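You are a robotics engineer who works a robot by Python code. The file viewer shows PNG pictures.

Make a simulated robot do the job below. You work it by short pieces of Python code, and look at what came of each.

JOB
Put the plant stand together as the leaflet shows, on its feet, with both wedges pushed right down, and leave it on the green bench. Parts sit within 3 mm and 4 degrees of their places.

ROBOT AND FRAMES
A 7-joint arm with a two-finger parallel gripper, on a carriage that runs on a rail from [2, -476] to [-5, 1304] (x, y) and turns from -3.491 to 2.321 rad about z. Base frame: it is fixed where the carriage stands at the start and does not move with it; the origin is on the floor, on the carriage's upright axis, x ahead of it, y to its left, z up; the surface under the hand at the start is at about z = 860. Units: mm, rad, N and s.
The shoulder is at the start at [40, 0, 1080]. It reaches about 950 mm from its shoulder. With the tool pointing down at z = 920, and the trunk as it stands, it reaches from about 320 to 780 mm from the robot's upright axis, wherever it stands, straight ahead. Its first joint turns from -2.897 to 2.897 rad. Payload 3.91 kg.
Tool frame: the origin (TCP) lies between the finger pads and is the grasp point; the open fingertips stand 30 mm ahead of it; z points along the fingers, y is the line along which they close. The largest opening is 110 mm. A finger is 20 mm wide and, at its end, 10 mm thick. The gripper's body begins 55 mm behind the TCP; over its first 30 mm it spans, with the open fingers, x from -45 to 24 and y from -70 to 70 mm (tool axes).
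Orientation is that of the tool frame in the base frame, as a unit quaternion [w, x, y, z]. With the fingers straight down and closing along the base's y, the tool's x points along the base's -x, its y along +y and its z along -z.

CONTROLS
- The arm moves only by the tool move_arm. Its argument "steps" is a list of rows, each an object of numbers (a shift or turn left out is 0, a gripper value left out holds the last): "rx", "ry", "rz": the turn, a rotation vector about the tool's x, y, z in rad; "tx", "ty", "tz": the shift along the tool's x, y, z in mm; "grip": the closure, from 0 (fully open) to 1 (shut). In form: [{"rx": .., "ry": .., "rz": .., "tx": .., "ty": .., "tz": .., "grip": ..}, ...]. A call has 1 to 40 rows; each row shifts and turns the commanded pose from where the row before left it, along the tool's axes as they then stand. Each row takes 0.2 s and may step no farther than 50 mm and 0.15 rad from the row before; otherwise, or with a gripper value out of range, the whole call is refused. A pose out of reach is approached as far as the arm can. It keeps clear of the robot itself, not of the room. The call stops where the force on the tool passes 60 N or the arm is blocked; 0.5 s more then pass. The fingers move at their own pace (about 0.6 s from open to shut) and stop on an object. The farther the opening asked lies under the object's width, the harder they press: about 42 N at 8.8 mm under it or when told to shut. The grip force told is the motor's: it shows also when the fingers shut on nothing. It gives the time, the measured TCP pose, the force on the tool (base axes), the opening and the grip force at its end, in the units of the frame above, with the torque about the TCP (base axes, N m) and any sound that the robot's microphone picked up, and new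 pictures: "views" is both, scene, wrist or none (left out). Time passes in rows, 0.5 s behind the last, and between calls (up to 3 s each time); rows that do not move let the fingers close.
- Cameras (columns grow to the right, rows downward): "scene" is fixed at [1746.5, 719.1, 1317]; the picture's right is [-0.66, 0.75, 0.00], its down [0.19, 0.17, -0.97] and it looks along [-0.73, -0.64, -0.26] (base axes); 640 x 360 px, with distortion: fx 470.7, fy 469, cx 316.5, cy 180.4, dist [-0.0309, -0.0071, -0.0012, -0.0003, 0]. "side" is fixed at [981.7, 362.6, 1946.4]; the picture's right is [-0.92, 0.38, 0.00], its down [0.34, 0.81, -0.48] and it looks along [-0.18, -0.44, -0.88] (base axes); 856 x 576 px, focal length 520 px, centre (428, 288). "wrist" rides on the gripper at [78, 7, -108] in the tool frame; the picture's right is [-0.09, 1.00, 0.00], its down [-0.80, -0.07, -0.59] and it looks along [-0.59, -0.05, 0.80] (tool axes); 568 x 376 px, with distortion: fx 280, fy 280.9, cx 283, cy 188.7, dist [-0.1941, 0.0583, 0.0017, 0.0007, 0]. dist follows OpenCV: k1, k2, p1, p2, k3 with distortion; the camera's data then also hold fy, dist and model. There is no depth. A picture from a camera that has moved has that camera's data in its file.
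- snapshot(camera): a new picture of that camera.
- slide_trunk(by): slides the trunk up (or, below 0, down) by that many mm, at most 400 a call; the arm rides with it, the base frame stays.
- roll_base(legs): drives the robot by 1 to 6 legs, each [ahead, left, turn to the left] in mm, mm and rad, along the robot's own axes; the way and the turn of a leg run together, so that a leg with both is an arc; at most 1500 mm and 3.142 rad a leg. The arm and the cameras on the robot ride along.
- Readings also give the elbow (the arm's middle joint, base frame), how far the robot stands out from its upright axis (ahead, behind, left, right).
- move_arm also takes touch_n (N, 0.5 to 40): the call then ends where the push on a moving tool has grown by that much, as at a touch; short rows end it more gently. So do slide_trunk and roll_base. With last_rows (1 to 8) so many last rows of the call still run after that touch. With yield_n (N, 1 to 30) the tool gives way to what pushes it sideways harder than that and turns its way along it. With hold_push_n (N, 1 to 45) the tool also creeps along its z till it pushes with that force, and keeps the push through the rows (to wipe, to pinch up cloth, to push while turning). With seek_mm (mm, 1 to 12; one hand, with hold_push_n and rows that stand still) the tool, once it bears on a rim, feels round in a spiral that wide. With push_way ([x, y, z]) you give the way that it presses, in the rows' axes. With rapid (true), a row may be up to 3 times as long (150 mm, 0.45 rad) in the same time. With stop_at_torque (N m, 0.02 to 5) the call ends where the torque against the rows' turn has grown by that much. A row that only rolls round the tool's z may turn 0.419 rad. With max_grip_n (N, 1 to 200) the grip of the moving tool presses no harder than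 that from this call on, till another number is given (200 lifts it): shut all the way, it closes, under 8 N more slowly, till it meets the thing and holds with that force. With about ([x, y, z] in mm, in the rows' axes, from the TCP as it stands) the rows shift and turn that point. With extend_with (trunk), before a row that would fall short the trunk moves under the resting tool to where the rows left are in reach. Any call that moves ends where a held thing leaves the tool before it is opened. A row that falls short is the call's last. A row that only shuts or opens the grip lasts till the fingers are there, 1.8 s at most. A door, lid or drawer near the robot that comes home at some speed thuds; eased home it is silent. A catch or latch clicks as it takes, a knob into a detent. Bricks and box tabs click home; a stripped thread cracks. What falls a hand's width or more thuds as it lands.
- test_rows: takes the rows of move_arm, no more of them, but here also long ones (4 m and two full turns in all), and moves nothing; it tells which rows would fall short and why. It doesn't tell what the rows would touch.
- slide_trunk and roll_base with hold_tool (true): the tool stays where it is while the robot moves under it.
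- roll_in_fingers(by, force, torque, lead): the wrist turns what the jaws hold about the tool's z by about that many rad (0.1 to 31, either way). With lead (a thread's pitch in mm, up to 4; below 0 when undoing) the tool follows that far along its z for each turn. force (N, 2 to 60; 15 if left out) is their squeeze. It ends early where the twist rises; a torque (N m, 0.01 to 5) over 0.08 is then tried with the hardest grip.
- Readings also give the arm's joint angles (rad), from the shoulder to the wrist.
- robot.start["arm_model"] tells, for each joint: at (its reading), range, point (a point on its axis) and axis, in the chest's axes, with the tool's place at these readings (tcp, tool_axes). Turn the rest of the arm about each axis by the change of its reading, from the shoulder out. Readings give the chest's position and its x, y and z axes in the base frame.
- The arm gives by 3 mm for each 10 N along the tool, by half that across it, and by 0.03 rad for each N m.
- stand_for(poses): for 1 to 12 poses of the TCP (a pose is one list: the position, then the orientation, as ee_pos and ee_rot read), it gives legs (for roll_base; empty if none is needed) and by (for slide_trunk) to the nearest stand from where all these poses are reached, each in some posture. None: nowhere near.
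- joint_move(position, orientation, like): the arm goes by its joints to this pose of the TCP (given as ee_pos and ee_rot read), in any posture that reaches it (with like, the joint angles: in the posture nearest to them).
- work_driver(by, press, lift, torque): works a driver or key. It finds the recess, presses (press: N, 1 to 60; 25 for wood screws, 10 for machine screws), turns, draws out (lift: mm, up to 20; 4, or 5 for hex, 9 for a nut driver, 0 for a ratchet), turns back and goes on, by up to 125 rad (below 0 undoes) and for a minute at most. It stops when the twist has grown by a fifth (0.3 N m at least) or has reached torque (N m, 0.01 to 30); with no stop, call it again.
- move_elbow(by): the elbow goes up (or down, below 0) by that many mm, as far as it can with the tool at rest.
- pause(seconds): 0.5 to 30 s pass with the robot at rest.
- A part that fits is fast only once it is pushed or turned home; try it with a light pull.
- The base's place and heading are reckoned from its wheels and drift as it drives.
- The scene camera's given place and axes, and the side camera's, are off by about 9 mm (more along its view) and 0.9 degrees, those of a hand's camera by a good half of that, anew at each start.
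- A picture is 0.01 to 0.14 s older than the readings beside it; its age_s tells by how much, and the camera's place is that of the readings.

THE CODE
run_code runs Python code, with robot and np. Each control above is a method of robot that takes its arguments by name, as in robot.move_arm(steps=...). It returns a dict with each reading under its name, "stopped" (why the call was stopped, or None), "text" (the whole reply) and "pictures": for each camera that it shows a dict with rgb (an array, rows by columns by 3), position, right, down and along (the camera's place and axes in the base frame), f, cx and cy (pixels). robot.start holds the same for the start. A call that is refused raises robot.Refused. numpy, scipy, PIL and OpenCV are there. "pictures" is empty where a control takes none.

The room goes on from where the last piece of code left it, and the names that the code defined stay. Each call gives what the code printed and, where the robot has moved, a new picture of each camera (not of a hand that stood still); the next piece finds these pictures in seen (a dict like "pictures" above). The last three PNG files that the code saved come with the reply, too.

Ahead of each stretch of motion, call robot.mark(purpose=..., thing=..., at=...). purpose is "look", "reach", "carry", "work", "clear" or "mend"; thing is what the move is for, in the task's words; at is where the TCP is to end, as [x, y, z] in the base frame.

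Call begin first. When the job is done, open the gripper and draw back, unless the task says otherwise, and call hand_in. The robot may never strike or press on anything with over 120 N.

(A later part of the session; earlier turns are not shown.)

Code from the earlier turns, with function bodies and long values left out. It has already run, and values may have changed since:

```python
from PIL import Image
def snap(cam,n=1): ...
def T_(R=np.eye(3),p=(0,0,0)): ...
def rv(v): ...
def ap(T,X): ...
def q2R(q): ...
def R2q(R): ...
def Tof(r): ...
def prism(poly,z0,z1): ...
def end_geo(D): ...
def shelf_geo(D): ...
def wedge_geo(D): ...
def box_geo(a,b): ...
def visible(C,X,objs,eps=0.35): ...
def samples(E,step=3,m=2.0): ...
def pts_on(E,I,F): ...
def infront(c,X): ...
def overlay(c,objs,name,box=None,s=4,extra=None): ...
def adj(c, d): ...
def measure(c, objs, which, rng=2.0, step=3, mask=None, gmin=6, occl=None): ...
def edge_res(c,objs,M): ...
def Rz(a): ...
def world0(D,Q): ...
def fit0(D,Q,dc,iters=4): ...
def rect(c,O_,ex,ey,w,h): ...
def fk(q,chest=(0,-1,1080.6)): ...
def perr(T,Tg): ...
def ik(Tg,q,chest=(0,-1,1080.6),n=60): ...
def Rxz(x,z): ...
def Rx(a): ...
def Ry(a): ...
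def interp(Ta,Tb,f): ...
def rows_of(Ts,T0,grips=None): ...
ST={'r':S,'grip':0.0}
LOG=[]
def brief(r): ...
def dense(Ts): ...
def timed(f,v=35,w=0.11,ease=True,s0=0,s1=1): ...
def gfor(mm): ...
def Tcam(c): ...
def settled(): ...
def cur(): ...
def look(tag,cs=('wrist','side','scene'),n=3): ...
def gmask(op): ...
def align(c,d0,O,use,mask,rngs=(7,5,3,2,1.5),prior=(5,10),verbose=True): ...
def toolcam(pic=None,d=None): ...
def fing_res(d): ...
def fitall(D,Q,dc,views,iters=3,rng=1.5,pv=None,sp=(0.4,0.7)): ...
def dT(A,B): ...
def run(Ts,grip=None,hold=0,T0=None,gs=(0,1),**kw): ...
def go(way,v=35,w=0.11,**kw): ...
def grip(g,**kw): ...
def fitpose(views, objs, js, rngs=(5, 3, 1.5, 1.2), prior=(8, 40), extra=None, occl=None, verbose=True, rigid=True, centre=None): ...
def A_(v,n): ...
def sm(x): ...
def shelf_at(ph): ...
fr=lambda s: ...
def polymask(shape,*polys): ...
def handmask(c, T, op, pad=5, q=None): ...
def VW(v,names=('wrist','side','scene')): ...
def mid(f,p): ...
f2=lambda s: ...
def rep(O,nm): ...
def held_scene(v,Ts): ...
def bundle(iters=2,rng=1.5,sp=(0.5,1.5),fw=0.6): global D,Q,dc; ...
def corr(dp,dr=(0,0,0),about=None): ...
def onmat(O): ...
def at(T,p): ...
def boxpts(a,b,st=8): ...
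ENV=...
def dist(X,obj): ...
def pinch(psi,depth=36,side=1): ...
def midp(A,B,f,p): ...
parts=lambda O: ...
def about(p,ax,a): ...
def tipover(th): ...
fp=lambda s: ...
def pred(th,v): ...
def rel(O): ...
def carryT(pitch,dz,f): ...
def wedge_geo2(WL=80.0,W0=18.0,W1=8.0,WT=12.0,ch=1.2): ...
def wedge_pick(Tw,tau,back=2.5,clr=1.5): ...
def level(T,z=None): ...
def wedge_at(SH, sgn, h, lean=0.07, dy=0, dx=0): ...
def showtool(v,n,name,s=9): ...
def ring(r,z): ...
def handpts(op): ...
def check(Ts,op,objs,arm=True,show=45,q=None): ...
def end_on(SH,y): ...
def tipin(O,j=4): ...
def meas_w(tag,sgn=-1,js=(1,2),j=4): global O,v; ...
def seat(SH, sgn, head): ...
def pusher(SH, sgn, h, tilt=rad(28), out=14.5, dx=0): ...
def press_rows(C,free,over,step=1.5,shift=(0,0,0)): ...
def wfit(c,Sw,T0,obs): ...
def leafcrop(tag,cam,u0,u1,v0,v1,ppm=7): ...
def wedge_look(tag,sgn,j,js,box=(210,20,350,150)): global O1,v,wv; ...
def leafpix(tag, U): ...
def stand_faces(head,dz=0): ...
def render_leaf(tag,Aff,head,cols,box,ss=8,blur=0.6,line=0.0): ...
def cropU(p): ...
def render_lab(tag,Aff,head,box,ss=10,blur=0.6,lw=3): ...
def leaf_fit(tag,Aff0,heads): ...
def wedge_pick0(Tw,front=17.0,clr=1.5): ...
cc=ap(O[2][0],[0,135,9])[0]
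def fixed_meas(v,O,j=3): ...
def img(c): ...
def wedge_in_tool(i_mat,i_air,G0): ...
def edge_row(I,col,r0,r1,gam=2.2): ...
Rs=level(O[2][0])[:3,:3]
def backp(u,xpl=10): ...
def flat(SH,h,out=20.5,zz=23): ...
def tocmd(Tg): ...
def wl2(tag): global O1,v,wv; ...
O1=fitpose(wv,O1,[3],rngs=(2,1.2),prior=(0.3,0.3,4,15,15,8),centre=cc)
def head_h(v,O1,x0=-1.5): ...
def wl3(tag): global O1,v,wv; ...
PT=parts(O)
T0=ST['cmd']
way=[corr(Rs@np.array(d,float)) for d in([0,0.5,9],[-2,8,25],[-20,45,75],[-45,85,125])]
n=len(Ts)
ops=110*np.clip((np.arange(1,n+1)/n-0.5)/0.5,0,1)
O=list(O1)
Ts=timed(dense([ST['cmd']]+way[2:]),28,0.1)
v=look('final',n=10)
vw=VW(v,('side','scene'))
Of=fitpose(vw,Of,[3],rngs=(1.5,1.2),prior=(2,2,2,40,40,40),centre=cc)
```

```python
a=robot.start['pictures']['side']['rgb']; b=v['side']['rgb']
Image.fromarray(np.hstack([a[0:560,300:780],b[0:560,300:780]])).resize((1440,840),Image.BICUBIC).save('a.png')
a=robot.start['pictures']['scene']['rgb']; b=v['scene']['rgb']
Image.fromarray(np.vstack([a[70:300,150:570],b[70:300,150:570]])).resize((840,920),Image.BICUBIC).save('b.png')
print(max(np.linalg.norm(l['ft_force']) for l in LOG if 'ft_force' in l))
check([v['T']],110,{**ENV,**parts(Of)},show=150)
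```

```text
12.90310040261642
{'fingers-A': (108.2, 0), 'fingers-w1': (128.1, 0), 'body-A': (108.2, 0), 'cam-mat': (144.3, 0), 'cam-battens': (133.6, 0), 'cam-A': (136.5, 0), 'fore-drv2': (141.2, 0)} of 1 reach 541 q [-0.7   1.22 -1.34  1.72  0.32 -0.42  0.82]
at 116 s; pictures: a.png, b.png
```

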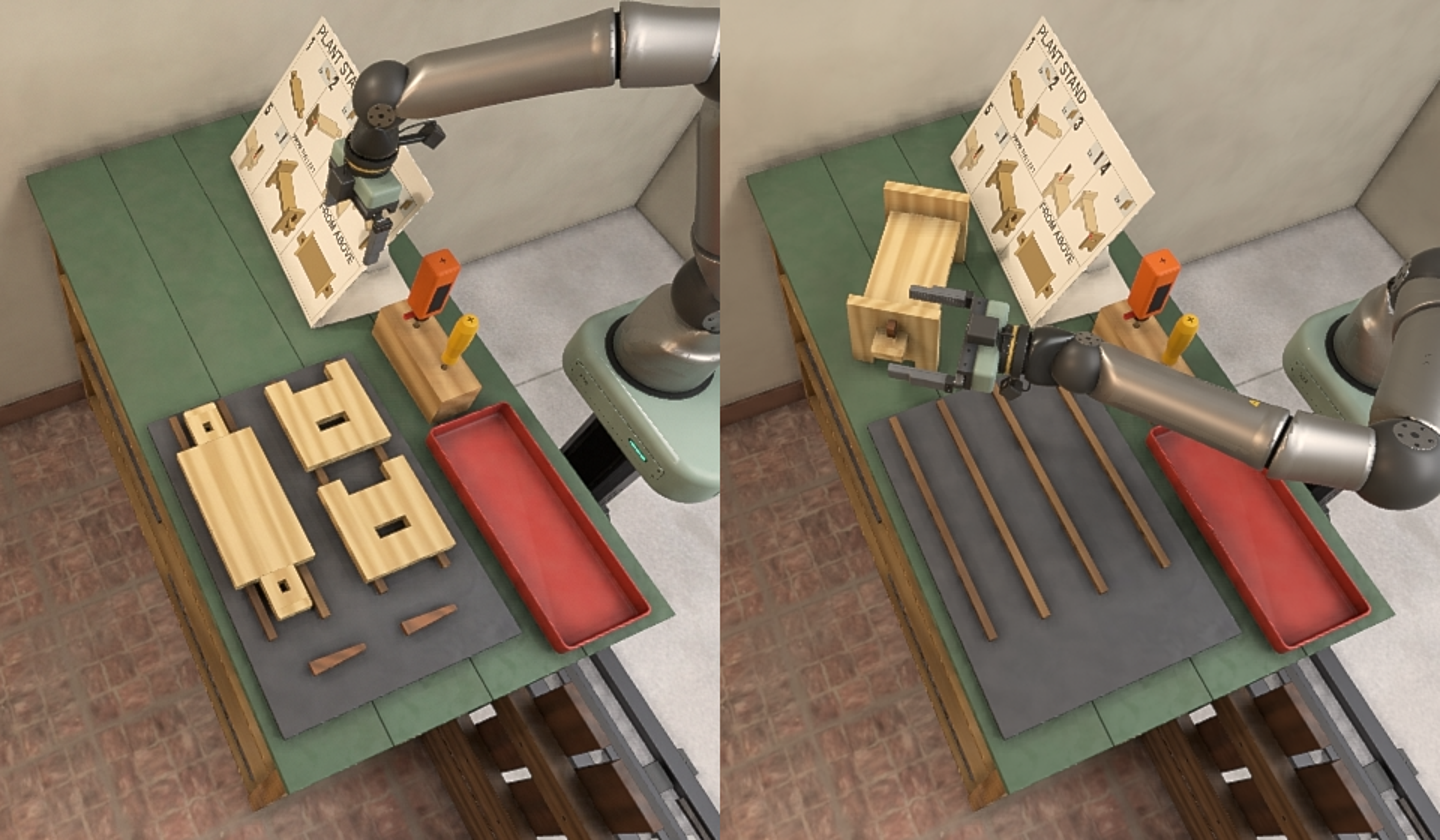

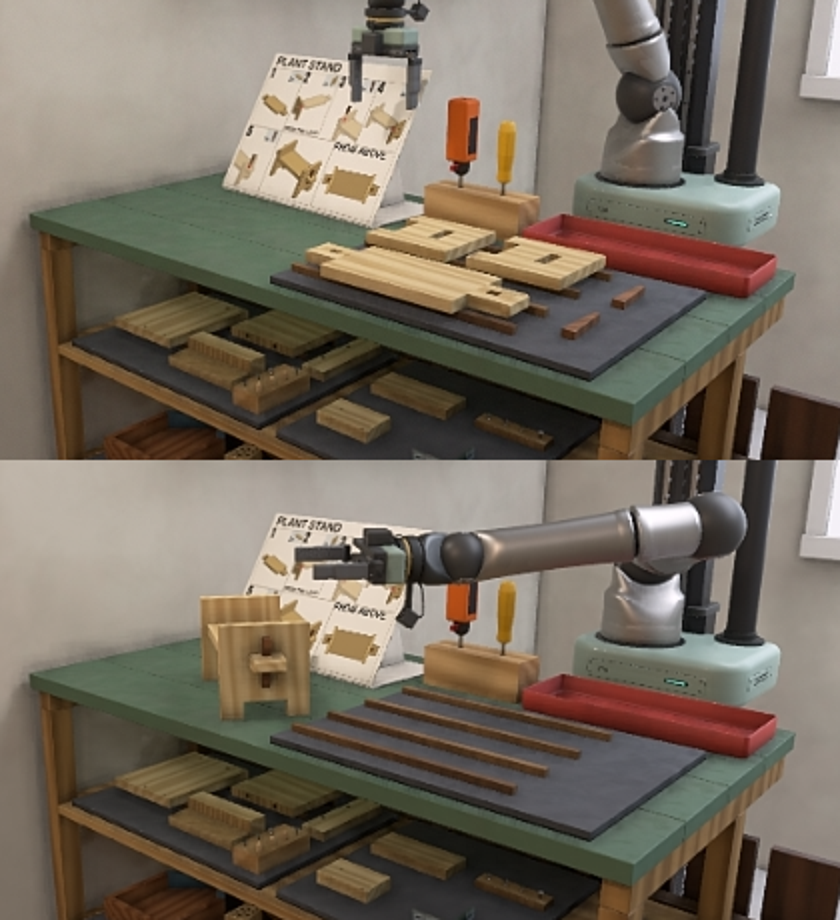

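Request:
hand_in()

```text
Handed in.
```

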